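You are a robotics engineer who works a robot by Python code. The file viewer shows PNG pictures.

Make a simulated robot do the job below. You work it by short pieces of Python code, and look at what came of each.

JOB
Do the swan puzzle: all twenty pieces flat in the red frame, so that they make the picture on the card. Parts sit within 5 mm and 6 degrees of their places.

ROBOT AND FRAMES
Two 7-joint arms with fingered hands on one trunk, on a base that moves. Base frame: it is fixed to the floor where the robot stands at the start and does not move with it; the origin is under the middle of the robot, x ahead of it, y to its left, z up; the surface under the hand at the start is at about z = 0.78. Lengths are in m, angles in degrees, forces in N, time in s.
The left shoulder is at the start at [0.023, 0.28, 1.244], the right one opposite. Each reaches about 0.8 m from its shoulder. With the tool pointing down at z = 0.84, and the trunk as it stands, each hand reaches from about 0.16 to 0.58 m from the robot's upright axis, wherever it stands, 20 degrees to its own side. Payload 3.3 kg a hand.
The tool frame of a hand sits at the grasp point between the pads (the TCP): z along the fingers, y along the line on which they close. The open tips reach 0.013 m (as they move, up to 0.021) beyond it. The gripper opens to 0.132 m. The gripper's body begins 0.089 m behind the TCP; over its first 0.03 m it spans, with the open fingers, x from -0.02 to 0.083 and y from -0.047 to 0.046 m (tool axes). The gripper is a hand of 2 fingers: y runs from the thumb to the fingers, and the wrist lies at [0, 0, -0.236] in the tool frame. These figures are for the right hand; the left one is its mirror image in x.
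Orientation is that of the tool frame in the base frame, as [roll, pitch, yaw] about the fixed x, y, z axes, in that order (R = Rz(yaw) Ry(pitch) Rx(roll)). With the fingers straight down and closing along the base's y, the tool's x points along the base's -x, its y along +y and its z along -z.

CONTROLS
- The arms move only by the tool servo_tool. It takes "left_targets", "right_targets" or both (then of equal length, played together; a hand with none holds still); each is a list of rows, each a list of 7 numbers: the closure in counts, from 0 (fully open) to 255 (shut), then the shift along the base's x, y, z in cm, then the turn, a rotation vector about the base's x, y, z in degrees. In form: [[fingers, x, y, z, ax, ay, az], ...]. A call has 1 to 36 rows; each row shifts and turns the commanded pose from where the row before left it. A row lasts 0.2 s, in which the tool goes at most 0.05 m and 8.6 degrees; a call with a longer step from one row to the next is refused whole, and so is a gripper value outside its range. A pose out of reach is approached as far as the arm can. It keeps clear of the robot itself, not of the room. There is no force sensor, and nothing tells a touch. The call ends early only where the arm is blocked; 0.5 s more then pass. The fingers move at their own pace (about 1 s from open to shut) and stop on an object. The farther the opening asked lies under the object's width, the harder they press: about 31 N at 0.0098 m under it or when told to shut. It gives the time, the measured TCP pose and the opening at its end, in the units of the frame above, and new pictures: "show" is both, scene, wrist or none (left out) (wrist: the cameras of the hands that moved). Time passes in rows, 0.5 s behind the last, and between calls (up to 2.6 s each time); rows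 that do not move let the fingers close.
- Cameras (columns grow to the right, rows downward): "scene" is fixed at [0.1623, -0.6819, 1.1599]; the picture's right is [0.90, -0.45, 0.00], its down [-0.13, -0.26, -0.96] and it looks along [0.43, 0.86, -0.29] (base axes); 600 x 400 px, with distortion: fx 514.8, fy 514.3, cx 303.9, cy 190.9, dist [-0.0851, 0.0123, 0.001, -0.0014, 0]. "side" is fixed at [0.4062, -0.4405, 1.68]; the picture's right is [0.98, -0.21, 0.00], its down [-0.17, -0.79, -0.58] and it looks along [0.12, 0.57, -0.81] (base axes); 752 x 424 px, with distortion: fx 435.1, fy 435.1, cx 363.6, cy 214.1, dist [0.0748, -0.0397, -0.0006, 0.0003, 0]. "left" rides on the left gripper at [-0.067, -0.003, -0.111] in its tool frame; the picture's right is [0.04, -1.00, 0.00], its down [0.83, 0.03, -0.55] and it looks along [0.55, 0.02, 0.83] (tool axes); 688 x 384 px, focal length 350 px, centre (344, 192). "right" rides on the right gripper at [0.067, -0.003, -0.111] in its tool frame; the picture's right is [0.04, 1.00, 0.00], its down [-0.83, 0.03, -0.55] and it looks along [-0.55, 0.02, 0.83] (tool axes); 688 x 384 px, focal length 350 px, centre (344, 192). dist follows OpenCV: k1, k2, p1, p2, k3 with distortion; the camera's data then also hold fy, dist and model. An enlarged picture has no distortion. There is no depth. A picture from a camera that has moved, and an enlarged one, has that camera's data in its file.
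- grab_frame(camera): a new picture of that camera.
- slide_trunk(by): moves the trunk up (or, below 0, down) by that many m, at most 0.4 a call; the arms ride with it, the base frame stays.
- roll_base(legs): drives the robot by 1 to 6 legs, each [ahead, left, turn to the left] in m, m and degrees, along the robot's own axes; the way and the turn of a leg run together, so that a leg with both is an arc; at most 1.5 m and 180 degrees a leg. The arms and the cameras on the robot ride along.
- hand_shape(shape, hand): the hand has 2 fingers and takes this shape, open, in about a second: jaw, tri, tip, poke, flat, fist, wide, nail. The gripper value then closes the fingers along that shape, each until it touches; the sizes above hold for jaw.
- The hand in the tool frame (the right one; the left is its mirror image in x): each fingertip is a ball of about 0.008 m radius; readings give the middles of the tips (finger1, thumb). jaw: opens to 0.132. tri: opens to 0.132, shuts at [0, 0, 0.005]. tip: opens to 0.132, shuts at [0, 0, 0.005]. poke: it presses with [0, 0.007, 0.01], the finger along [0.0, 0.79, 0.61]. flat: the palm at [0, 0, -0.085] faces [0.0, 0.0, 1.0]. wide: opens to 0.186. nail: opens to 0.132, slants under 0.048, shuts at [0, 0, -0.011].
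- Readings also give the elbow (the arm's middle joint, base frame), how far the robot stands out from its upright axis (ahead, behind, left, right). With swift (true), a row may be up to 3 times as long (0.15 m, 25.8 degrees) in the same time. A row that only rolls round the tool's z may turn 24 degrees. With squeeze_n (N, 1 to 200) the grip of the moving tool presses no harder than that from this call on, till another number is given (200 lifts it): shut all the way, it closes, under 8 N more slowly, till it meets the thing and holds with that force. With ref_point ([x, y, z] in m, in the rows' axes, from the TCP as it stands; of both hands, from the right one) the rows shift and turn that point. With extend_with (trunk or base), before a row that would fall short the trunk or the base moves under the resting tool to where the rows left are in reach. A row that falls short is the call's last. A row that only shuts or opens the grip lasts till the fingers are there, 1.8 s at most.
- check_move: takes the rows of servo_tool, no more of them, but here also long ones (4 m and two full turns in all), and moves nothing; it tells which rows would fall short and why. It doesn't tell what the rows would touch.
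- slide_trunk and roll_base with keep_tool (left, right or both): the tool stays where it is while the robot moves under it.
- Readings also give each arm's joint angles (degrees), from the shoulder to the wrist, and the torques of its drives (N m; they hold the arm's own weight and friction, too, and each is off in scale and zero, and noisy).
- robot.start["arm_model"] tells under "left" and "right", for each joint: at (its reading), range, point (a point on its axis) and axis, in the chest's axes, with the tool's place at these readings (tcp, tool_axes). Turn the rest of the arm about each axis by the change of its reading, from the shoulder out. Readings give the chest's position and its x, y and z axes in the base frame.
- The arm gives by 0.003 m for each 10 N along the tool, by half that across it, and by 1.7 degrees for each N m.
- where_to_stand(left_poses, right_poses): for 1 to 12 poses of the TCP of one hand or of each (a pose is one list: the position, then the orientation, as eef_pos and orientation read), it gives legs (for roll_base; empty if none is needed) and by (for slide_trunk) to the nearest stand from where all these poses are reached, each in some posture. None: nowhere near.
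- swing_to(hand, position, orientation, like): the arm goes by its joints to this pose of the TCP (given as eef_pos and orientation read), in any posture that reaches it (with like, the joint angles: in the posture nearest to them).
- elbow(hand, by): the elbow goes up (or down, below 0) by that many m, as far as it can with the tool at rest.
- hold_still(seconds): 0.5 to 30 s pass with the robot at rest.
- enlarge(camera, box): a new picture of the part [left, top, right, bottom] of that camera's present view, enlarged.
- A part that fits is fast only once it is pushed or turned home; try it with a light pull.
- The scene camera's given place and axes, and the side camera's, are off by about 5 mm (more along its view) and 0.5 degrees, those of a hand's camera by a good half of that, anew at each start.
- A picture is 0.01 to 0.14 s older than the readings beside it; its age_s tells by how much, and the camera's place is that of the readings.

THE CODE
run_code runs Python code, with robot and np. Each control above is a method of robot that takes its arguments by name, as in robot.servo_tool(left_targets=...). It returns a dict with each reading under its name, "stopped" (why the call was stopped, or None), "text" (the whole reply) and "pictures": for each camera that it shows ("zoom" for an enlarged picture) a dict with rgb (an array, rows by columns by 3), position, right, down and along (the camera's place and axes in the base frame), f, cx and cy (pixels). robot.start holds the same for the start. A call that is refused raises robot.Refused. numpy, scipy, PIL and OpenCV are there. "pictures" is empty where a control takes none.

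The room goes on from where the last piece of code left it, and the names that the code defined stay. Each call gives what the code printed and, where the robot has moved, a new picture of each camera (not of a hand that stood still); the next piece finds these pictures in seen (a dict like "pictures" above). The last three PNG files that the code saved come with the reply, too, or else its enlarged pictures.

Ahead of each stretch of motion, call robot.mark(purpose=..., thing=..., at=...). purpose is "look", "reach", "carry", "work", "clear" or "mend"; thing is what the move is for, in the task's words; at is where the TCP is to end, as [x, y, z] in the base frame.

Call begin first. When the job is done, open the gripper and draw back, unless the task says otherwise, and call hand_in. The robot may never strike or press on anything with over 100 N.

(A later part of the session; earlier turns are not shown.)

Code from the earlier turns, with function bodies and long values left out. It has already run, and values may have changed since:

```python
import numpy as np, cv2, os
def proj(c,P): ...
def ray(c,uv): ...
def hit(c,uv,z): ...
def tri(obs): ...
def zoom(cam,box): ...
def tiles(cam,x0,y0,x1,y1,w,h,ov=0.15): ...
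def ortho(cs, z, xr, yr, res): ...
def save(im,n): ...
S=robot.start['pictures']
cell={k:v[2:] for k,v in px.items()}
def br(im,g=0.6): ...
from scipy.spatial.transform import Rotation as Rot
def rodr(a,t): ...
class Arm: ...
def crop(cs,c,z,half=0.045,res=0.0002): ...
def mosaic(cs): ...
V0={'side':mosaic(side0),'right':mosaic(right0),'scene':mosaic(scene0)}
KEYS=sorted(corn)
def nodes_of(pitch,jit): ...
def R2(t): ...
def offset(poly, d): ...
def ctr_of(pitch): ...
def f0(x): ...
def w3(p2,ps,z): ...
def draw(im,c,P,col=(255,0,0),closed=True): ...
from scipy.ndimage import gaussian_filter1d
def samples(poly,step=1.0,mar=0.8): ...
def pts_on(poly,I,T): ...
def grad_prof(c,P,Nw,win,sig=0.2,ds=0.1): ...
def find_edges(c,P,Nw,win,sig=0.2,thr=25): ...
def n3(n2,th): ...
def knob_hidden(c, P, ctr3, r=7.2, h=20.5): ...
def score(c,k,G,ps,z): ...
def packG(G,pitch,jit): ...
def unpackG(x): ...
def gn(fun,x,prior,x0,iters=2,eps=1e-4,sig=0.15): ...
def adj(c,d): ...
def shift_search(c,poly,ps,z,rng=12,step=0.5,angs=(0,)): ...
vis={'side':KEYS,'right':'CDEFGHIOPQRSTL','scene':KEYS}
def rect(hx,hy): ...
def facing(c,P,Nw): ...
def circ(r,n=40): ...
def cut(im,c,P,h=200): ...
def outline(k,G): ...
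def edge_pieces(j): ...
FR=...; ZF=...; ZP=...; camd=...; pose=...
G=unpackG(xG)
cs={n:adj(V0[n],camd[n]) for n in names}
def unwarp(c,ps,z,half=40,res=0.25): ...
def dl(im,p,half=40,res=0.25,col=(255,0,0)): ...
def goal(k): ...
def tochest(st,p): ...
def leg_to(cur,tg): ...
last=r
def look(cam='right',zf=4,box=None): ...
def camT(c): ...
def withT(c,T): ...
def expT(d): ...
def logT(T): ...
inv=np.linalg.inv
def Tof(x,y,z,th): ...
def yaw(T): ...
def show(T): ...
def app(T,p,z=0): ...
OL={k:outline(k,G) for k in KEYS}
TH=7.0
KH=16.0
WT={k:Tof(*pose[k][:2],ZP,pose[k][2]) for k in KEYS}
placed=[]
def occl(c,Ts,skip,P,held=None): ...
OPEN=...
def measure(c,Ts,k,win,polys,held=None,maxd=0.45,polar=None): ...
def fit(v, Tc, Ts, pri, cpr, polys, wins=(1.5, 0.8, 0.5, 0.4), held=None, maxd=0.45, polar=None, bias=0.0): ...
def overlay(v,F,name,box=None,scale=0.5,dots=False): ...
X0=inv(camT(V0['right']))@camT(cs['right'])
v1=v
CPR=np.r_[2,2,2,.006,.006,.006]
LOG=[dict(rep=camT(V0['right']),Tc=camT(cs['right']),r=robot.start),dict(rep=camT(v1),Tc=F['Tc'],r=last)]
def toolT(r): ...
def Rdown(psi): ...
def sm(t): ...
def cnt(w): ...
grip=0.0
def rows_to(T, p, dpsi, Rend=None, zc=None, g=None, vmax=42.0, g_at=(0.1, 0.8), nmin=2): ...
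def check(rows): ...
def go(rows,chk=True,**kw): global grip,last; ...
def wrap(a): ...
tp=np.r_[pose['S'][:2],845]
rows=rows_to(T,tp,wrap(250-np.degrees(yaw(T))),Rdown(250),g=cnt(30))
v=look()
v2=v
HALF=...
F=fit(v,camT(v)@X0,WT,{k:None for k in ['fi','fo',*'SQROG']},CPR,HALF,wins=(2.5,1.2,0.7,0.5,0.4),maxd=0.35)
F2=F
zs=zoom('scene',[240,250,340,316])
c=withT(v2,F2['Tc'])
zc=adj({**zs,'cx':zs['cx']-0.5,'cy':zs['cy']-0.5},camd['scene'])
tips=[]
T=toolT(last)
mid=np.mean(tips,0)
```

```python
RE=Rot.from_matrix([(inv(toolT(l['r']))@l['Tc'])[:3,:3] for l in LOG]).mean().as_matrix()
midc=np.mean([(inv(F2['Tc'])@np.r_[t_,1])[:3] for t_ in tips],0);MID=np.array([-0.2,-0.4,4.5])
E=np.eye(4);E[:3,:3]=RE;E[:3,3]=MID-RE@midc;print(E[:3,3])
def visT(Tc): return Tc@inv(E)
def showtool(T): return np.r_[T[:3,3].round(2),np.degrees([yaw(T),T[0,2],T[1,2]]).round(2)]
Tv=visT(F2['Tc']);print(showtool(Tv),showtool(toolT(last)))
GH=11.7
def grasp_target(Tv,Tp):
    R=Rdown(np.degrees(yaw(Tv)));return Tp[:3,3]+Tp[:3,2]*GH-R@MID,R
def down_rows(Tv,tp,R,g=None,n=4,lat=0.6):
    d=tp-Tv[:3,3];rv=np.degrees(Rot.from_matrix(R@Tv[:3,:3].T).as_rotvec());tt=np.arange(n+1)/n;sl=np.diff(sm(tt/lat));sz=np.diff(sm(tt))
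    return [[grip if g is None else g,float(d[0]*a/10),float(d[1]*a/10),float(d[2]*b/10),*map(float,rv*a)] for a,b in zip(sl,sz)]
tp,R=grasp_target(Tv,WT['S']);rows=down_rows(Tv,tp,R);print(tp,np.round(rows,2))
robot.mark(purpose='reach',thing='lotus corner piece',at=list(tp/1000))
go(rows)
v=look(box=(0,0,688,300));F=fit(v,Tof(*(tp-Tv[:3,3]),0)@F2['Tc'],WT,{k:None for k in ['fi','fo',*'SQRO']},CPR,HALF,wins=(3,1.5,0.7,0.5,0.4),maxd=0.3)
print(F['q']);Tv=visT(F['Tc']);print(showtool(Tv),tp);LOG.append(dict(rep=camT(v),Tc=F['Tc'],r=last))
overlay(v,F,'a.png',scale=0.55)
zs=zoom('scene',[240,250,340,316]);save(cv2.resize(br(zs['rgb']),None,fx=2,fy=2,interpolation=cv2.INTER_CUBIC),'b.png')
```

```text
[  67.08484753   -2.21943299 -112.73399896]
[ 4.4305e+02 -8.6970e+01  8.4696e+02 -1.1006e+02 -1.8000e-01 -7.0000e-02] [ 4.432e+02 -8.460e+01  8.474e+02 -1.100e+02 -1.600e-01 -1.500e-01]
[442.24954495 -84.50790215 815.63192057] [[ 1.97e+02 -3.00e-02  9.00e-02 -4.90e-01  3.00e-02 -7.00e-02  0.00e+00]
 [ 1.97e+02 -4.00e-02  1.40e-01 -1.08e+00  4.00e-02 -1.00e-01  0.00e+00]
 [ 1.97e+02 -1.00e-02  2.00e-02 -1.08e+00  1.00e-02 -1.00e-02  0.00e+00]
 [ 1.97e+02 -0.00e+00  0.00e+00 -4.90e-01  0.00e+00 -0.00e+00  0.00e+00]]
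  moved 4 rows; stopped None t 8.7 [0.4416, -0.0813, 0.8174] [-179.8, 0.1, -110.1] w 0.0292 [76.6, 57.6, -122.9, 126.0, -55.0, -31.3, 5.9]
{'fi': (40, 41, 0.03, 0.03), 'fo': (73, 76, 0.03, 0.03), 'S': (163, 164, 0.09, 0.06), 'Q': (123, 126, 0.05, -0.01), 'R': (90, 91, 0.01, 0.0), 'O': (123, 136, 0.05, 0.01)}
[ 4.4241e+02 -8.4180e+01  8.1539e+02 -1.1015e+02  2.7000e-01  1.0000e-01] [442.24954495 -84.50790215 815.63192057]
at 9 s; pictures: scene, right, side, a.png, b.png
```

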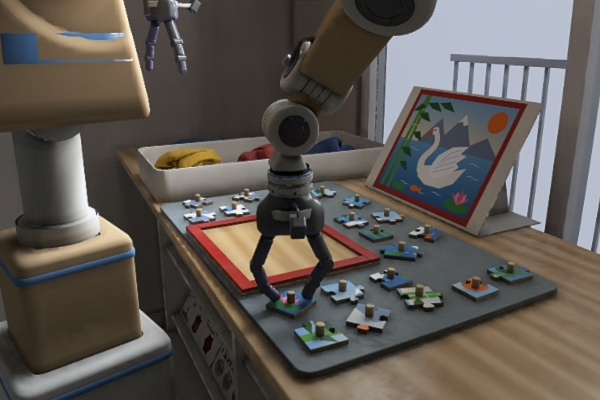

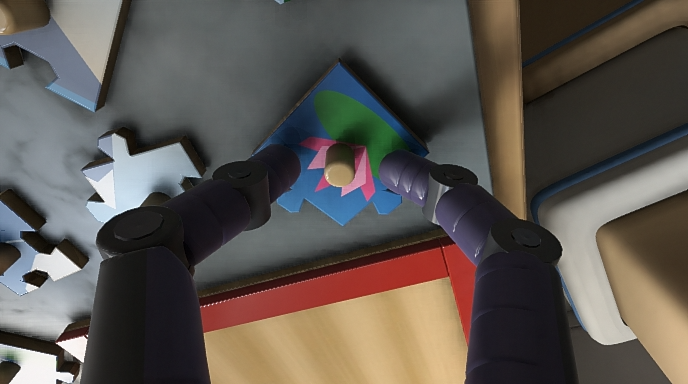

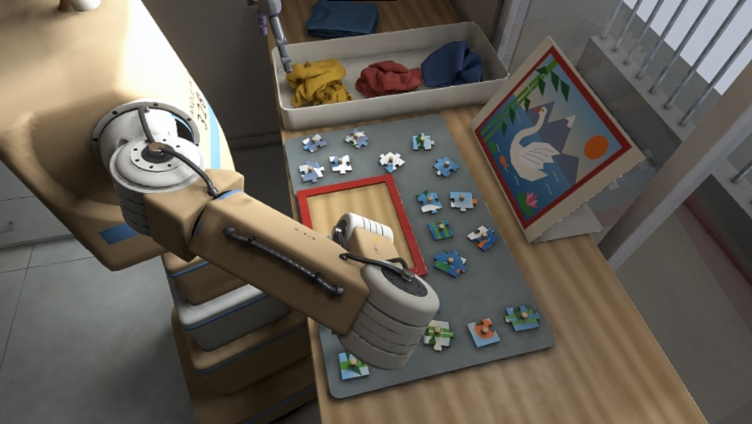

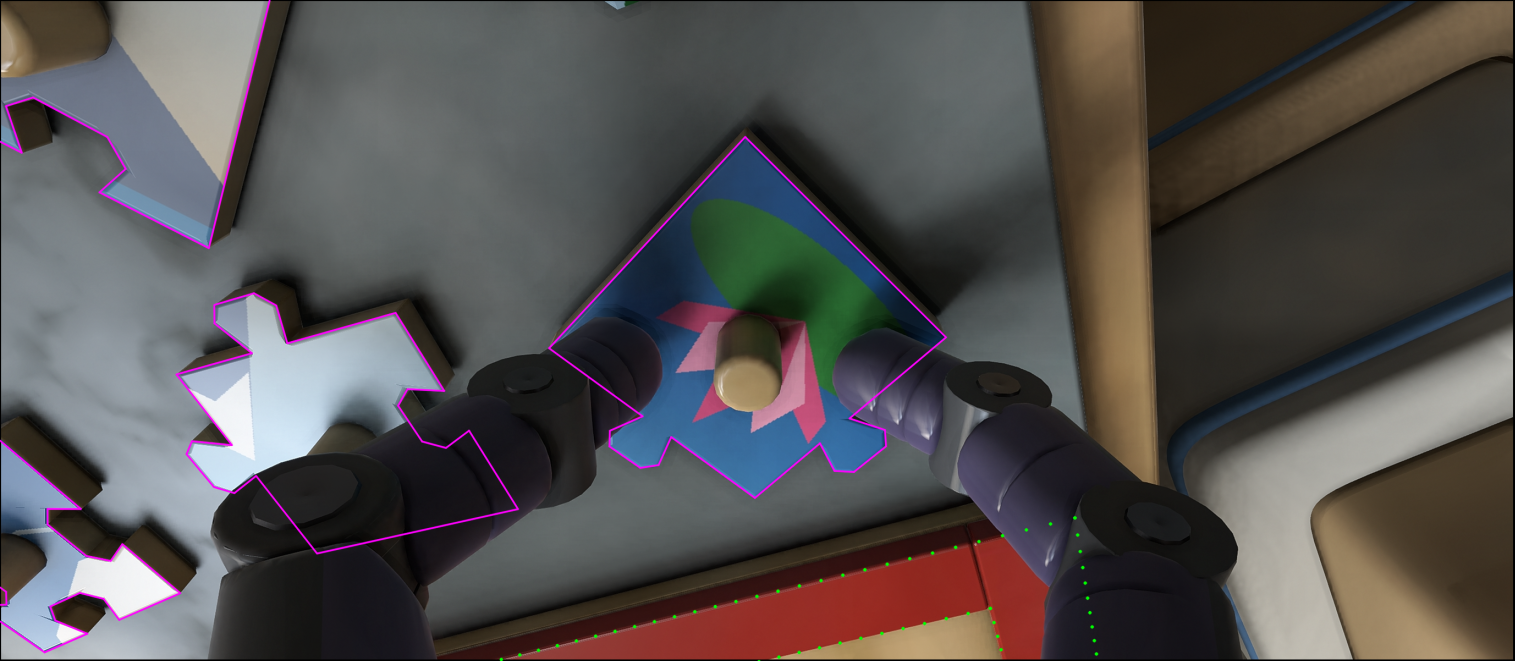

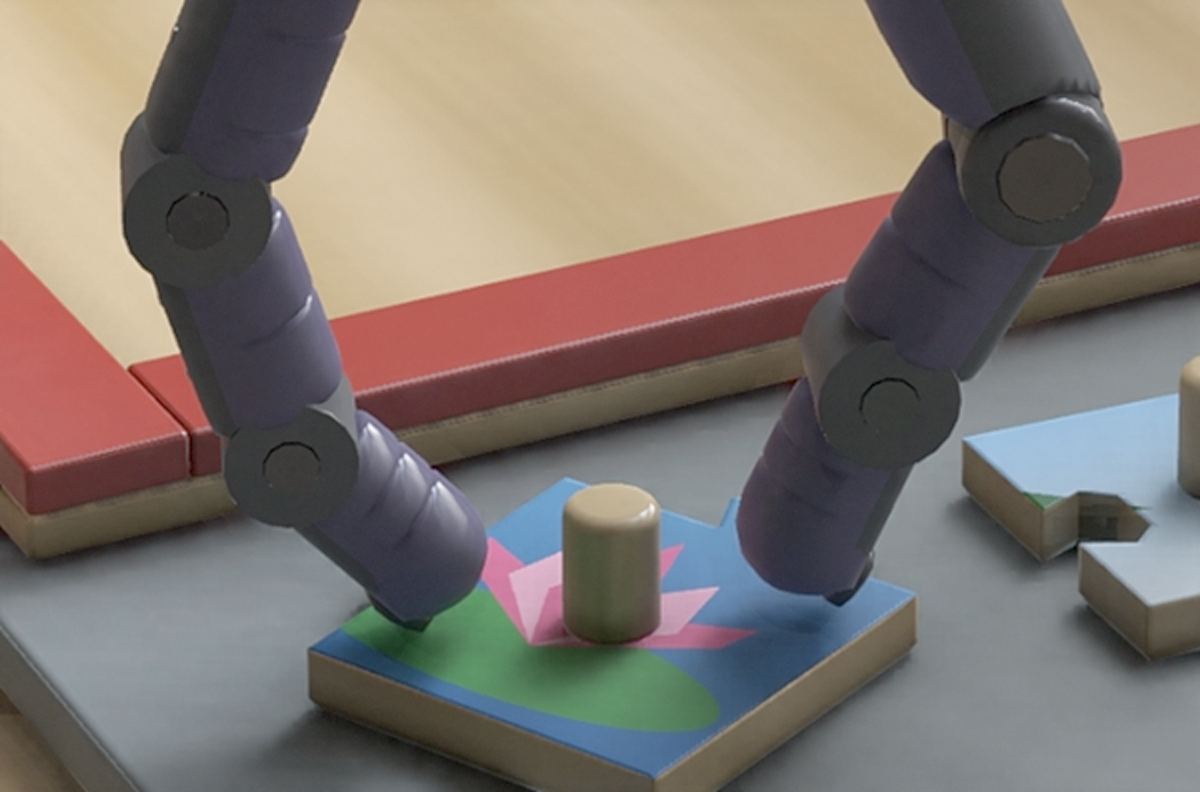

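```python
robot.mark(purpose='reach',thing='lotus corner piece',at=list(tp/1000))
go([[255,0,0,0,0,0,0]],chk=False,squeeze_n=12);print(last['right_fingertips'])
SHUT=[[(95,384),(100,225),(165,195),(225,178),(240,158),(300,140),(328,152),(325,190),(295,225),(225,268),(225,384)],[(455,384),(455,262),(400,215),(355,185),(353,152),(380,143),(458,165),(490,205),(550,230),(575,384)]]
HPR=np.r_[2,2,2,.04,.04,.05]
Fp=F;v=look(box=(0,0,688,300));F=fit(v,Fp['Tc'],WT,{**{k:None for k in ['fi','fo',*'QRO']},'S':HPR},CPR,SHUT,wins=(2,1,0.6,0.4),maxd=0.3,held='S')
print(F['q']);Tv=visT(F['Tc']);print(showtool(Tv),show(F['Ts']['S']),show(WT['S']),F['sd']['S'].round(4));LOG.append(dict(rep=camT(v),Tc=F['Tc'],r=last))
overlay(v,F,'a.png',scale=0.5)
zs=zoom('scene',[240,250,340,316]);save(cv2.resize(br(zs['rgb']),None,fx=2,fy=2,interpolation=cv2.INTER_CUBIC),'b.png')
```

```text
moved 1 rows; stopped None t 10.2 [0.4416, -0.0815, 0.8176] [-179.8, 0.2, -110.1] w 0.0096 [76.7, 57.7, -122.9, 126.0, -55.0, -31.3, 5.9]
[[0.0, 0.0124, 0.0053], [-0.0001, -0.0112, 0.004]]
{'fi': (40, 41, 0.02, -0.0), 'fo': (71, 71, 0.03, 0.0), 'Q': (131, 134, 0.03, 0.01), 'R': (92, 92, 0.01, -0.0), 'O': (125, 137, 0.04, 0.02), 'S': (150, 150, 0.02, -0.0)}
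[ 4.4224e+02 -8.4270e+01  8.1574e+02 -1.1017e+02  3.2000e-01  2.0000e-02] [442.1  -84.49 800.7   26.34  -1.02  -2.26] [442.69 -84.46 799.43  28.07  -0.     0.  ] [0.1614 0.1533 0.5629 0.0086 0.0078 0.0017]
at 10 s; pictures: scene, right, side, a.png, b.png
```

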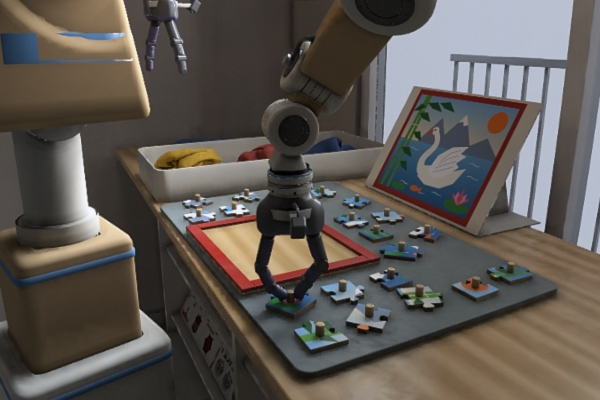

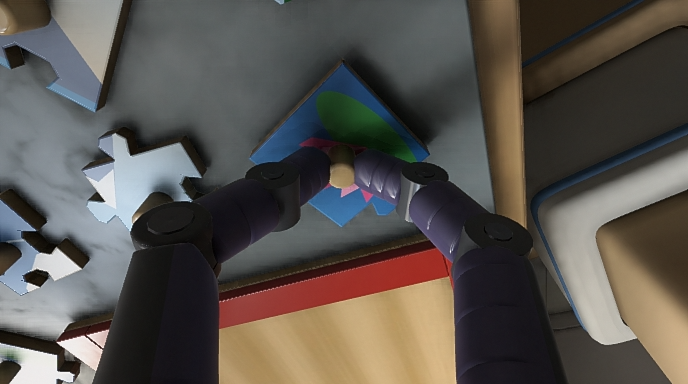

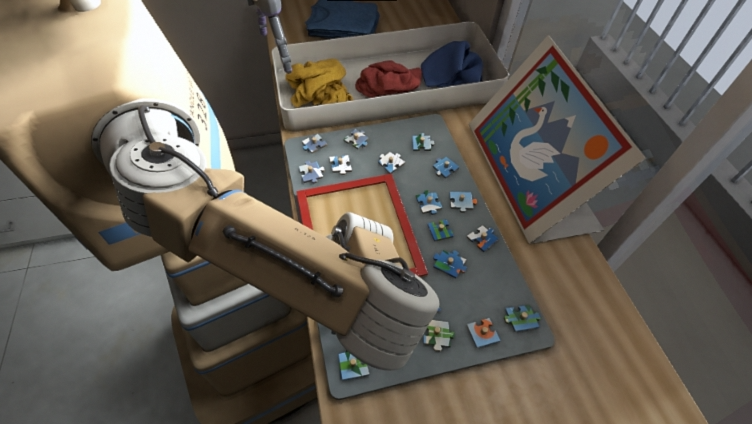

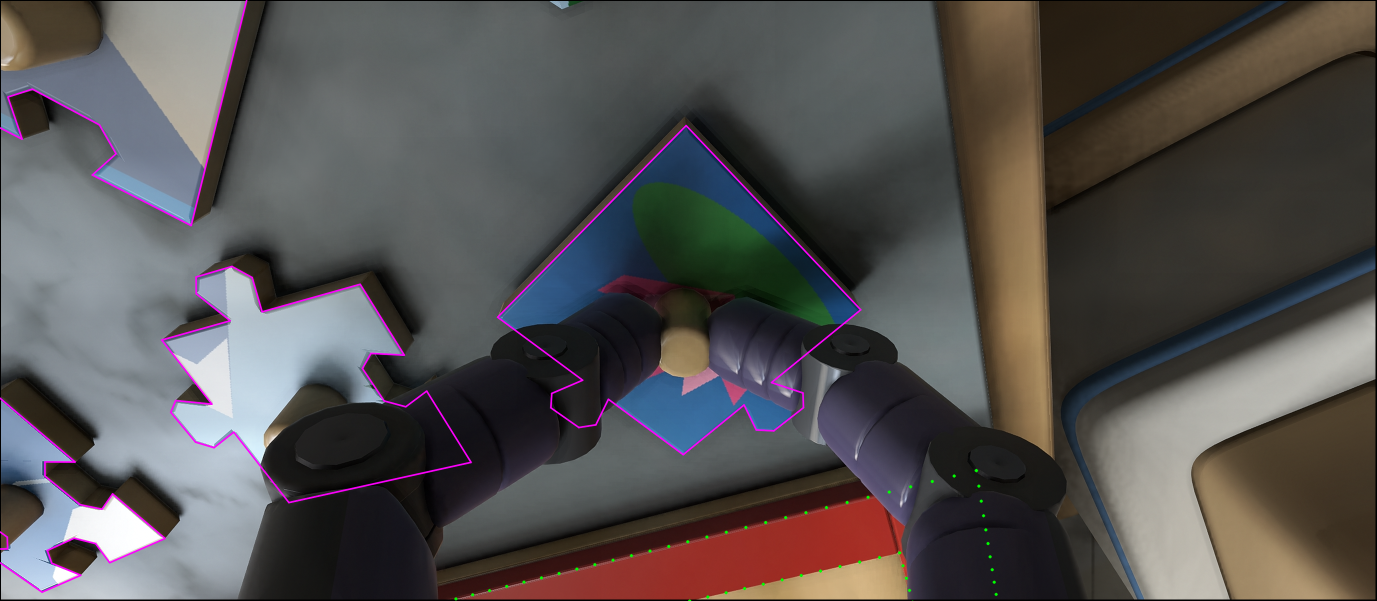

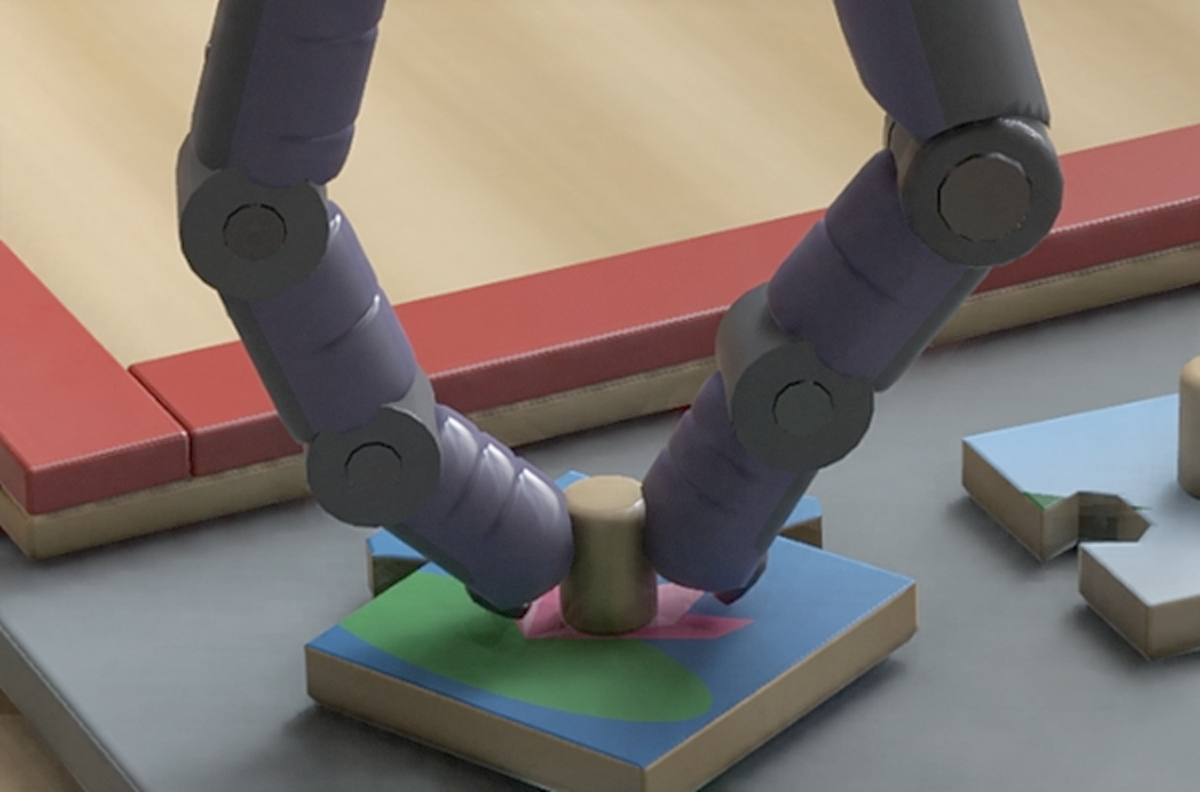

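```python
c=withT(v,F['Tc']);zc=adj({**zs,'cx':zs['cx']-0.5,'cy':zs['cy']-0.5},camd['scene'])
for a,b in [((546,347),(803,408)),((340,440),(984,196)),((850,345),(373,469)),((997,462),(255,231))]:
    P,e=tri([(c,np.array(a)*2.),(zc,np.array(b)/2-0.25)]);print((inv(Tv)@np.r_[P*1000,1])[:3].round(1),e)
ZS=ZF+0.6   # top of a seated piece
def goalT(k,dz=0):
    g=WT['fi']@Tof(*G['ctr'][k],0,0);g[2,3]=ZS+dz;return g
Hn=inv(Tv)@F['Ts']['S'];Hn0=Hn.copy()
def carry_rows(Tv,Hn,k,dz=10,zc=851,turn=None):
    Tt=goalT(k,dz)@inv(Hn);d=wrap(np.degrees(yaw(Tt)-yaw(Tv)))
    if turn is not None: d=turn+wrap(d-turn)
    return rows_to(Tv,Tt[:3,3],d,Tt[:3,:3],zc=zc),Tt
np.set_printoptions(suppress=True,linewidth=170)
rows,Tt=carry_rows(Tv,Hn,'S',zc=842);print(np.round(rows,2),showtool(Tt))
robot.mark(purpose='carry',thing='lotus corner piece',at=list(Tt[:3,3]/1000))
go(rows)
```

```text
[  8.3 -22.4 -15.3] [array([-1.26,  0.06]), array([-0.54,  0.21])]
[  9.9 -43.8 -42.3] [array([ 1.85, -0.88]), array([ 0.27, -0.21])]
[  7.5  28.3 -10. ] [array([0.43, 0.21]), array([-0.01,  0.19])]
[  8.9  41.3 -41.9] [array([1.43, 1.26]), array([0.18, 0.48])]
[[255.     0.     0.     0.68   0.     0.     0.  ]
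 [255.     0.     0.     1.26   0.     0.     0.  ]
 [255.    -0.04   0.79   0.68   0.07   0.14  -1.55]
 [255.    -0.09   1.98   0.     0.22   0.41  -4.65]
 [255.    -0.12   2.58   0.     0.34   0.52  -6.2 ]
 [255.    -0.12   2.58   0.     0.4    0.48  -6.2 ]
 [255.    -0.09   1.98   0.     0.33   0.33  -4.65]
 [255.    -0.04   0.79  -0.29   0.12   0.1   -1.55]
 [255.     0.     0.    -0.54   0.     0.     0.  ]
 [255.     0.     0.    -0.29   0.     0.     0.  ]] [ 437.43   22.77  830.73 -134.97   -1.32    1.75]
  moved 10 rows; stopped None t 13.3 [0.4373, 0.0241, 0.8306] [177.5, 0.2, -134.8] w 0.0086 [76.6, 36.4, -115.2, 123.8, -64.7, -26.4, 53.1]
at 13 s; pictures: scene, right, side
```

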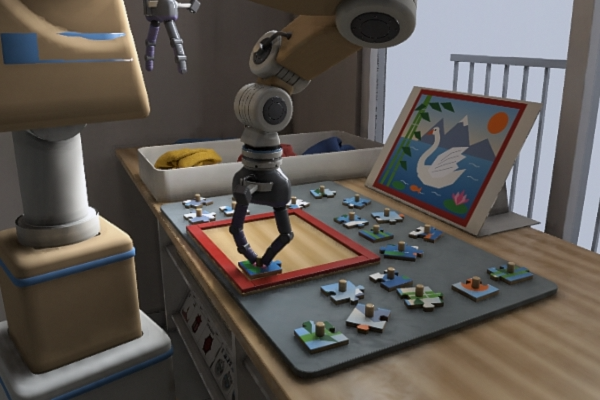

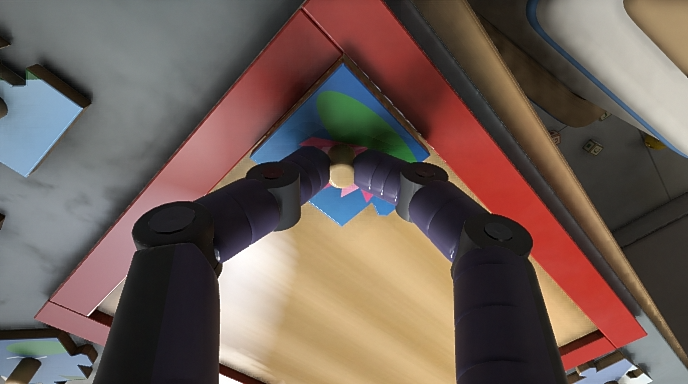

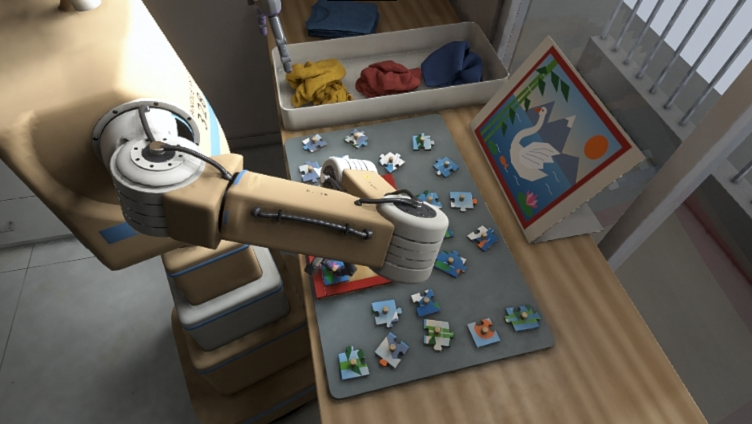

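```python
def finger_caps(w):
    e=max(w-9.6,0)/2
    A=[((0,12+e,5),9.8),((0,28.3+e*.85,-10),12),((0,41.3+e*.6,-42),14.5),((0,33,-95),17)]
    B=[((0,-11.2-e,4),9.8),((0,-22.4-e*.85,-15.3),12),((0,-43.8-e*.6,-42.3),15.5),((0,-33,-95),18)]
    o=[]
    for L in(A,B):
        for (a,ra),(b,rb) in zip(L[:-1],L[1:]):
            for t in np.linspace(0,1,8): o.append([*(np.array(a)*(1-t)+np.array(b)*t),ra*(1-t)+rb*t])
    return np.array(o)
def hand_hidden(c,P,Ttool,w,body=False):
    S_=finger_caps(w)
    if body: S_=np.vstack([S_,[[0,0,-115,52],[60,0,-115,32],[0,0,-170,45],[0,0,-236,55]]])
    C=S_[:,:3]@Ttool[:3,:3].T+Ttool[:3,3];o=c['position']*1000;d=P*1000-o;L=np.linalg.norm(d,axis=1);d/=L[:,None]
    t=np.clip((C-o)@d.T,0,L[None,:]);dist=np.linalg.norm(o+t[...,None]*d[None]-C[:,None,:],axis=-1)
    return (dist<S_[:,3:4]+0.6).any(0)
def in_poly(q,poly):
    x,y=q[:,0:1],q[:,1:2];a=poly;b=np.roll(poly,-1,0)
    return (((a[:,1]>y)!=(b[:,1]>y))&(x<(b[:,0]-a[:,0])*(y-a[:,1])/(b[:,1]-a[:,1]+1e-12)+a[:,0])).sum(1)%2==1
OLB={k:offset(OL[k],np.full(len(OL[k]),-0.9)) for k in KEYS}
def occl2(c,Ts,skip,P,held):
    hid=np.zeros(len(P),bool);d=c['position']-P;d=d/d[:,2:3];Pm=P*1000
    for k,T in Ts.items():
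        if len(k)>1 or np.min(np.linalg.norm(Pm[:,:2]-T[:2,3],axis=1))>90:continue
        for z in np.linspace(0,KH,9):
            q0=T[:3,3]+T[:3,2]*z;q=Pm+d*(q0[2]-Pm[:,2:3]);hid|=(np.linalg.norm(q[:,:2]-q0[:2],axis=1)<7.2)&(q0[2]>=Pm[:,2]-1)
        if k==held and k!=skip:
            Ti=inv(T);pl=Pm@Ti[:3,:3].T+Ti[:3,3];dl_=d@Ti[:3,:3].T
            for z in np.linspace(-TH,0,8):
                t=(z-pl[:,2])/dl_[:,2];hid|=(t>1.0)&in_poly((pl+dl_*t[:,None])[:,:2],OLB[k])
    if skip not in('fi','fo') and Pm[:,2].mean()<ZF-2:
        q=Pm+d*(ZF-Pm[:,2:3]);Ti=inv(Ts['fi']);q=q@Ti[:3,:3].T+Ti[:3,3];hid|=(np.abs(q[:,0])<127)&(np.abs(q[:,1])<153)
    return hid
def near_other(k,P,Nw,Ts,inframe):
    # is there another piece or the rim right beyond this edge?
    if k=='fo' or (k!='fi' and k not in inframe): return np.zeros(len(P),bool)
    Q=(P+Nw*0.0025)*1000;o=np.zeros(len(P),bool)
    for j in inframe:
        if j==k or (k!='fi' and max(abs(cell[j][0]-cell[k][0]),abs(cell[j][1]-cell[k][1]))>1):continue
        Ti=inv(Ts[j]);o|=in_poly((Q@Ti[:3,:3].T+Ti[:3,3])[:,:2],OLB[j])
    if k!='fi':
        Ti=inv(Ts['fi']);q=Q@Ti[:3,:3].T+Ti[:3,3];o|=(np.abs(q[:,0])>104.6)|(np.abs(q[:,1])>130.6)
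    return o
def measure2(c,V,Ts,k,win,Ttool,w,held,inframe):
    T=Ts[k];poly=OL[k];I,Tt=samples(poly,*((1.0,0.8) if len(k)==1 else (1.5,2.5)));p,n=pts_on(poly,I,Tt)
    P=app(T,p);Nw=np.c_[n,np.zeros(len(n))]@T[:3,:3].T
    dz=(P-c['position'])@c['along'];uv0=proj(c,P);h,wd=c['rgb'].shape[:2]
    ok=(dz>0.03)&(np.linalg.norm(P-c['position'],axis=1)<V['maxd'])&(uv0[:,0]>14)&(uv0[:,0]<wd-14)&(uv0[:,1]>14)&(uv0[:,1]<h-14)
    if ok.sum()<8: return None
    p,n,P,Nw,uv0=p[ok],n[ok],P[ok],Nw[ok],uv0[ok]
    ok=~occl2(c,Ts,k,P,held)
    if Ttool is not None: ok&=~hand_hidden(c,P,Ttool,w,V['kind']!='hand')
    if ok.sum()<8: return None
    p,n,P,Nw,uv0=p[ok],n[ok],P[ok],Nw[ok],uv0[ok]
    mmpx=np.median(np.linalg.norm(P-c['position'],axis=1))*1000/c['f'];sig=max(0.13,1.0*mmpx,win/8)
    win=max(win,0.6) if V['kind']!='hand' else win
    s,g,vv=grad_prof(c,P,Nw,win,sig);pm=near_other(k,P,Nw,Ts,inframe)
    sg=gaussian_filter1d(vv.sum(-1),sig/0.1,axis=1,order=1)[:,5:-5];g2=g*np.where(pm[:,None],sg<0,True)
    gw=g2*np.exp(-0.5*(s/(win*0.9))**2);pk=np.zeros_like(g,bool);pk[:,1:-1]=(g[:,1:-1]>=g[:,:-2])&(g[:,1:-1]>g[:,2:])
    j=np.argmax(gw*pk,1);i=np.arange(len(P));ok=pk[i,j]&(g2[i,j]*sig>3.5);j=np.clip(j,1,len(s)-2)
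    a,b,d=g[i,j-1],g[i,j],g[i,j+1];so=s[j]+0.5*(a-d)/np.minimum(a-2*b+d,-1e-6)*0.1*ok
    uv=proj(c,P+Nw*so[:,None]/1000);tg=proj(c,P+np.cross(T[:3,2],Nw)*1e-4)-uv0;tg/=np.linalg.norm(tg,axis=1)[:,None];npx=np.c_[-tg[:,1],tg[:,0]]
    npx*=np.sign(((proj(c,P+Nw*1e-4)-uv0)*npx).sum(1))[:,None]
    npx=npx*(np.linalg.norm(P-c['position'],axis=1)*1000/c['f'])[:,None]   # mm across the ray
    return dict(p=p[ok],n=n[ok],uv=uv[ok],npx=npx[ok],w=min(1,0.14/mmpx)**0.6,tot=len(ok),pm=pm[ok]) if ok.sum()>=6 else None
def fit2(Vs,Ts,pri,w,wins=(1.5,0.8,0.5,0.4),held=None,inframe=None,Ttool=None,x0=None):
    inframe=placed if inframe is None else inframe
    Ts=dict(Ts);T0=dict(Ts);fr=[k for k in pri if pri[k] is not None];nv=6*len(Vs);x=np.zeros(nv+6*len(fr));sg=np.maximum(np.concatenate([V['cpr'] for V in Vs]+[pri[k] for k in fr]),1e-6)
    def Tk(k,x): return T0[k]@expT(x[nv+6*fr.index(k):nv+6+6*fr.index(k)]) if k in fr else T0[k]
    def Cv(i,x): return withT(Vs[i]['v'],Vs[i]['Tc']@expT(x[6*i:6*i+6]))
    def res(i,k,x):
        m=ms[i,k];return ((m['uv']-proj(Cv(i,x),app(Tk(k,x),m['p'])))*m['npx']).sum(1)
    for win in wins:
        Ts.update({k:Tk(k,x) for k in pri});Tt=visT(camT(Cv(0,x))) if Vs[0]['kind']=='hand' else Ttool
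        ms={(i,k):measure2(Cv(i,x),V,Ts,k,win,Tt,w,held,inframe) for i,V in enumerate(Vs) if win<=V.get('maxwin',9) for k in pri};ms={k:m for k,m in ms.items() if m}
        rs=[];Js=[];ws=[]
        for i,k in ms:
            r=res(i,k,x);J=np.zeros((len(r),len(x)))
            for j in list(range(6*i,6*i+6))+(list(range(nv+6*fr.index(k),nv+6+6*fr.index(k))) if k in fr else []):
                if sg[j]<=1e-6:continue
                e=np.zeros(len(x));e[j]=1e-5;J[:,j]=(res(i,k,x+e)-r)/1e-5
            rs.append(r);Js.append(J);ws.append(np.full(len(r),ms[i,k]['w']*(0.7 if len(k)>1 else 1)))
        r=np.concatenate(rs);J=np.vstack(Js);ws=np.concatenate(ws);dx=np.zeros(len(x))
        for it in range(10):
            wt=ws**2/(1+((r+J@dx)/max(0.1,win/2.5/(1+it*0.3)))**2)/0.2**2
            Hs=(J*wt[:,None]).T@J+np.diag(1/sg**2);dx=-np.linalg.solve(Hs,(J*wt[:,None]).T@r+x/sg**2)
        x=x+dx
    Ts.update({k:Tk(k,x) for k in pri});sd=np.sqrt(np.diag(inv(Hs)));q=[{} for V in Vs]
    for i,k in ms:
        r=res(i,k,x);q[i][k]=(int((np.abs(r)<0.2).sum()),ms[i,k]['tot'],round(float(np.median(np.abs(r))),2),round(float(np.median(r)),2));ms[i,k]['r']=r
    return dict(Tc=camT(Cv(0,x)),Tcs=[camT(Cv(i,x)) for i in range(len(Vs))],Vs=Vs,Ts=Ts,q=q,sd={**{k:sd[nv+6*i:nv+6+6*i] for i,k in enumerate(fr)},'cam':sd[:6]},ms=ms,x=x)
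TSC=camT(cs['scene']);TSD=camT(cs['side'])
def fixed_view(P,cam='scene'):
    u,v_=proj(S[cam],np.array(P)/1000);w_,h_=(100,66) if cam=='scene' else (125,70);z=zoom(cam,[u-w_/2,v_-h_/2,u+w_/2,v_+h_/2])
    z={k:z[k] for k in('rgb','f','cx','cy')};z['cx']-=.5;z['cy']-=.5;T=TSC if cam=='scene' else TSD
    return dict(v=withT(z,T),Tc=T,cpr=np.r_[.01,.01,.01,2e-4,2e-4,5e-5],maxd=2,kind=cam,maxwin=1.2)
def hand_view(Tc,box=(0,0,688,384),cpr=CPR,maxd=0.32): return dict(v=look(box=box),Tc=Tc,cpr=cpr,maxd=maxd,kind='hand')
def pic(F,i,P,half,size,lines=True):
    V=F['Vs'][i];c=withT(V['v'],F['Tcs'][i]);u,v_=proj(c,np.array(P)/1000);s=size[0]/(2*half)
    M=np.array([[s,0,size[0]/2-s*u],[0,s,size[1]/2-s*v_]]);im=cv2.warpAffine(br(V['v']['rgb'],0.75),M,size,flags=cv2.INTER_CUBIC)
    if lines:
        for (j,k),m in F['ms'].items():
            if j!=i:continue
            for q,r in zip(proj(c,app(F['Ts'][k],m['p']))@M[:,:2].T+M[:,2],m['r']): cv2.circle(im,tuple(np.int32(q*16)),14,(0,255,0) if abs(r)<0.2 else (255,0,255),-1,cv2.LINE_AA,4)
    return im
def report(F,k,name='a.png',lines=True):
    P=F['Ts'][k][:3,3];ims=[pic(F,0,P,620,(1000,640),lines)]
    if len(F['Vs'])>1: ims.append(pic(F,1,P,170,(700,640),lines))
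    save(np.hstack(ims),name)
def rel(T,k): 
    d=inv(goalT(k))@T;return np.r_[d[:3,3],np.degrees([yaw(d),-d[1,2],d[0,2]])].round(2)
Vh=hand_view(Tt@E);Vs_=fixed_view(Tt[:3,3]-[0,0,12]);Ts=dict(WT);Ts['S']=Tt@Hn
F=fit2([Vh,Vs_],Ts,{'fi':None,'fo':None,'Q':None,'H':None,'S':HPR},9,wins=(3,2,1.2,0.8,0.5,0.4),held='S')
print(F['q']);Tv=visT(F['Tc']);print(showtool(Tv),showtool(Tt),rel(F['Ts']['S'],'S'),F['sd']['S'].round(4),F['sd']['cam'].round(4))
Hn=inv(Tv)@F['Ts']['S'];print('in-hand change',show(inv(Hn0)@Hn));report(F,'S')
F1=fit2([Vh],Ts,{'fi':None,'fo':None,'Q':None,'H':None,'S':HPR},9,wins=(3,2,1.2,0.8,0.5,0.4),held='S');print(rel(F1['Ts']['S'],'S'),F1['q'])
```

```text
[{'fi': (36, 49, 0.02, -0.01), 'fo': (237, 326, 0.09, -0.05), 'Q': (88, 92, 0.03, -0.02), 'S': (153, 153, 0.01, -0.0)}, {'fi': (158, 184, 0.07, -0.04), 'fo': (89, 162, 0.15, -0.15), 'S': (130, 162, 0.05, -0.01)}]
[ 438.18   21.3   828.3  -134.71   -1.4     2.12] [ 437.43   22.77  830.73 -134.97   -1.32    1.75] [ 0.51 -1.51  8.06  0.21  0.66  1.33] [0.0438 0.0597 0.0733 0.0025 0.0017 0.0011] [0.1299 0.2606 0.119  0.0017 0.0008 0.0006]
in-hand change [-0.19 -0.11  0.49 -0.06  0.29  1.27]
[ 0.63 -1.4   7.5   0.23  0.72  1.05] [{'fi': (36, 49, 0.02, -0.01), 'fo': (245, 326, 0.08, -0.05), 'Q': (89, 92, 0.03, -0.03), 'S': (153, 153, 0.01, -0.0)}]
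at 13 s; pictures: a.png
```

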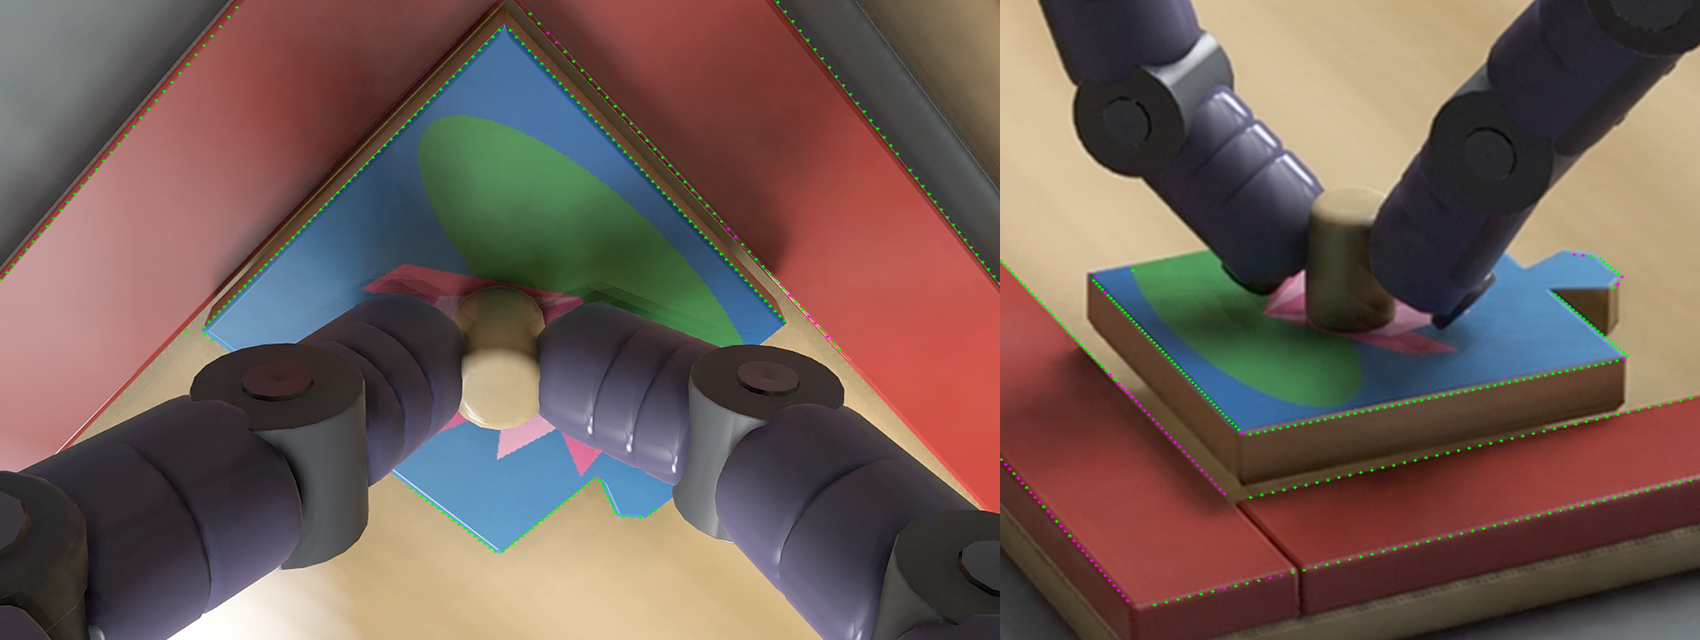

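```python
z1=zoom('right',[280,0,394,64]);z2=zoom('right',[30,270,144,334]);z3=zoom('right',[560,290,674,354]);z4=zoom('right',[380,110,494,174])
save(np.vstack([np.hstack([br(z1['rgb']),br(z2['rgb'])]),np.hstack([br(z3['rgb']),br(z4['rgb'])])]),'a.png')
for (i,k),m in F['ms'].items():
    if len(k)>1:
        c=withT(F['Vs'][i]['v'],F['Tcs'][i])
        for n in [(1,0),(-1,0),(0,1),(0,-1)]:
            s=m['n']@n>0.9
            if s.sum()>3:
                P=app(F['Ts'][k],m['p'][s]);d=(c['position']-P).mean(0);print(i,k,n,s.sum(),'ang',np.degrees(np.arctan2(d[2],d[:2]@n)).round(),np.percentile(m['r'][s],[15,50,85]).round(2))
```

```text
0 fi (1, 0) 43 ang 96.0 [-0.17 -0.01  0.02]
0 fo (-1, 0) 175 ang 94.0 [-0.11 -0.01  0.08]
0 fo (0, -1) 138 ang 86.0 [-0.42 -0.14 -0.01]
1 fi (1, 0) 116 ang 125.0 [-0.25 -0.09 -0.02]
1 fi (0, 1) 68 ang 152.0 [0.01 0.05 0.1 ]
1 fo (-1, 0) 87 ang 58.0 [-0.35 -0.28 -0.17]
1 fo (0, -1) 74 ang 28.0 [-0.04  0.04  0.11]
at 13 s; pictures: a.png
```

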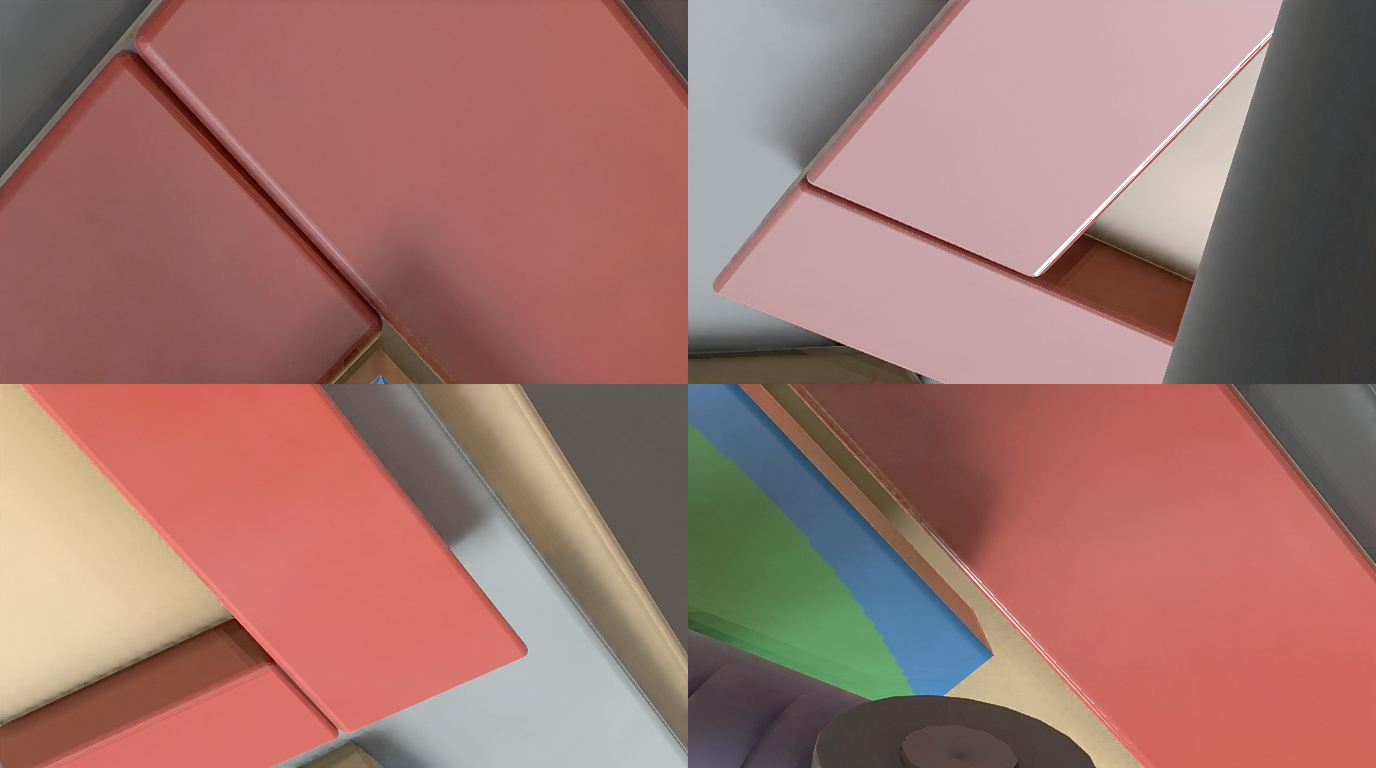

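```python
RF=1.0
def fillet(c,T,p,n,r):
    P=app(T,p);Nw=np.c_[n,np.zeros(len(n))]@T[:3,:3].T;d=c['position']-P;a=np.arctan2(d[:,2],(d*Nw).sum(1));sil=a>np.radians(89)
    b=np.where(sil,np.maximum(a-np.pi/2,0),np.radians(45));return np.c_[p+n*(r*(np.cos(b)-1))[:,None],r*(np.sin(b)-1)],sil
def app(T,p,z=0):
    if p.shape[1]==2: p=np.c_[p,np.full(len(p),z)]
    return (p@T[:3,:3].T+T[:3,3])/1000
def measure2(c,V,Ts,k,win,Ttool,w,held,inframe):
    T=Ts[k];poly=OL[k];I,Tt=samples(poly,*((1.0,0.8) if len(k)==1 else (1.5,2.5)));p,n=pts_on(poly,I,Tt);ww=np.ones(len(p))
    if len(k)>1: p,sil=fillet(c,T,p,n,RF);ww=np.where(sil,1,0.15)
    P=app(T,p);Nw=np.c_[n,np.zeros(len(n))]@T[:3,:3].T
    dz=(P-c['position'])@c['along'];uv0=proj(c,P);h,wd=c['rgb'].shape[:2]
    ok=(dz>0.03)&(np.linalg.norm(P-c['position'],axis=1)<V['maxd'])&(uv0[:,0]>14)&(uv0[:,0]<wd-14)&(uv0[:,1]>14)&(uv0[:,1]<h-14)
    if ok.sum()<8: return None
    p,n,P,Nw,uv0,ww=p[ok],n[ok],P[ok],Nw[ok],uv0[ok],ww[ok]
    ok=~occl2(c,Ts,k,P,held)
    if Ttool is not None: ok&=~hand_hidden(c,P,Ttool,w,V['kind']!='hand')
    if ok.sum()<8: return None
    p,n,P,Nw,uv0,ww=p[ok],n[ok],P[ok],Nw[ok],uv0[ok],ww[ok]
    mmpx=np.median(np.linalg.norm(P-c['position'],axis=1))*1000/c['f'];sig=max(0.13,1.0*mmpx,win/8)
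    win=max(win,0.6) if V['kind']!='hand' else win
    s,g,vv=grad_prof(c,P,Nw,win,sig);pm=near_other(k,P,Nw,Ts,inframe)
    sg=gaussian_filter1d(vv.sum(-1),sig/0.1,axis=1,order=1)[:,5:-5];g2=g*np.where(pm[:,None],sg<0,True)
    gw=g2*np.exp(-0.5*(s/(win*0.9))**2);pk=np.zeros_like(g,bool);pk[:,1:-1]=(g[:,1:-1]>=g[:,:-2])&(g[:,1:-1]>g[:,2:])
    j=np.argmax(gw*pk,1);i=np.arange(len(P));ok=pk[i,j]&(g2[i,j]*sig>3.5);j=np.clip(j,1,len(s)-2)
    a,b,d=g[i,j-1],g[i,j],g[i,j+1];so=s[j]+0.5*(a-d)/np.minimum(a-2*b+d,-1e-6)*0.1*ok
    uv=proj(c,P+Nw*so[:,None]/1000);tg=proj(c,P+np.cross(T[:3,2],Nw)*1e-4)-uv0;tg/=np.linalg.norm(tg,axis=1)[:,None];npx=np.c_[-tg[:,1],tg[:,0]]
    npx*=np.sign(((proj(c,P+Nw*1e-4)-uv0)*npx).sum(1))[:,None]
    npx=npx*(np.linalg.norm(P-c['position'],axis=1)*1000/c['f'])[:,None]
    if k=='fi': ww=ww*np.where(pm,0.15,1)
    return dict(p=p[ok],n=n[ok],uv=uv[ok],npx=npx[ok],w=min(1,0.14/mmpx)**0.6*ww[ok],tot=len(ok),pm=pm[ok],ww=ww[ok]) if ok.sum()>=6 else None
OL['fi']=rect(104.45,130.45)[::-1].copy();OL['fo']=rect(126.4,152.4)
TsS=dict(F['Ts']);Ts0=dict(WT)
allv=[(dict(v=V0[n],Tc=camT(cs[n]),maxd=2,kind='fix',cpr=CPR),None,132,Ts0,None,vis[n]) for n in ('side','scene')]
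allv+=[(dict(v=V0['right'],Tc=camT(cs['right']),maxd=2,kind='hand',cpr=CPR),1,132,Ts0,None,vis['right']),(dict(v=v1,Tc=LOG[1]['Tc'],maxd=.7,kind='hand',cpr=CPR),1,132,Ts0,None,'ABCFGJKLMO'),(dict(v=v2,Tc=LOG[2]['Tc'],maxd=.35,kind='hand',cpr=CPR),1,29,Ts0,None,'SQRO'),({**Vh,'Tc':F['Tc']},1,9,TsS,'S','QH')]
xf=np.r_[FR[:2],ZF+0.3,FR[2],104.45,130.45,126.4,152.4,1.0,np.zeros(6*len(allv))];xf0=xf.copy()
for win in (1.0,0.7,0.5):
    Tf=Tof(*xf[:4]);OL['fi']=rect(*xf[4:6])[::-1].copy();OL['fo']=rect(*xf[6:8]);RF=xf[8];M_=[]
    for i,(V,tl,w,Ts,held,ks) in enumerate(allv):
        c=withT(V['v'],V['Tc']@expT(xf[9+6*i:15+6*i]));Ts=dict(Ts);Ts['fi']=Ts['fo']=Tf
        for k in ['fi','fo',*ks]:
            m=measure2(c,V,Ts,k,win,visT(camT(c)) if tl else None,w,held,[])
            if m:
                s=m['ww']>0.9;m={a:(b[s] if isinstance(b,np.ndarray) else b) for a,b in m.items()}
                if s.sum()>5:
                    if len(k)>1:
                        ax=np.abs(m['n'][:,0])>0.5;m['ax']=ax;m['sg']=np.sign(np.where(ax,m['p'][:,0],m['p'][:,1]))
                    M_.append((i,k,m,Ts[k]))
    def fun(x,split=False):
        o=[];cc=[withT(a[0]['v'],a[0]['Tc']@expT(x[9+6*i:15+6*i])) for i,a in enumerate(allv)]
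        for i,k,m,T in M_:
            p=m['p']
            if len(k)>1:
                T=Tof(*x[:4]);h=x[4:6] if k=='fi' else x[6:8];p=np.where(m['ax'][:,None],np.c_[m['sg']*h[0],p[:,1]],np.c_[p[:,0],m['sg']*h[1]]);p,_=fillet(cc[i],T,p,m['n'],x[8])
            o.append(((m['uv']-proj(cc[i],app(T,p)))*m['npx']).sum(1)*(1 if split else m['w']))
        return o if split else np.concatenate(o)
    xf,r=gn(fun,xf,np.r_[2,2,2,.01,1,1,1,1,.5,np.tile(CPR,len(allv))],xf0,1,eps=1e-5,sig=0.06);print(xf[:9].round(3),np.median(np.abs(r)))
print([(i,k,len(r),np.round(np.median(np.abs(r)),2)) for (i,k,m,T),r in zip(M_,fun(xf,True)) if len(k)>1]);print(xf[9:].reshape(-1,6).round(4))
```

```text
[512.103 129.107 805.384   0.026 104.69  130.403 126.368 152.442   1.166] 0.03618847688519192
[512.108 129.114 805.358   0.026 104.688 130.401 126.38  152.439   1.129] 0.03501607138446726
[512.116 129.116 805.342   0.026 104.68  130.393 126.383 152.435   1.096] 0.0332400006541458
[(0, 'fi', 290, np.float64(0.04)), (0, 'fo', 566, np.float64(0.04)), (1, 'fi', 308, np.float64(0.03)), (1, 'fo', 364, np.float64(0.07)), (2, 'fi', 306, np.float64(0.08)), (2, 'fo', 230, np.float64(0.16)), (3, 'fo', 368, np.float64(0.06)), (4, 'fi', 91, np.float64(0.01)), (5, 'fi', 51, np.float64(0.11)), (5, 'fo', 181, np.float64(0.05))]
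[[-0.1042  0.0591  0.0007  0.      0.0001 -0.    ]
 [ 0.195   0.1839  0.2268  0.0002 -0.0001 -0.    ]
 [ 0.1741  0.0382 -0.0596  0.0001 -0.0003  0.    ]
 [ 0.2343 -0.0424  0.0218 -0.0001 -0.0004 -0.0001]
 [ 0.1206  0.0741  0.2331  0.0006 -0.0011 -0.0001]
 [-0.6535  1.3437 -1.0963  0.0036  0.006   0.006 ]]
at 13 s; pictures: none, as the robot has not moved
```

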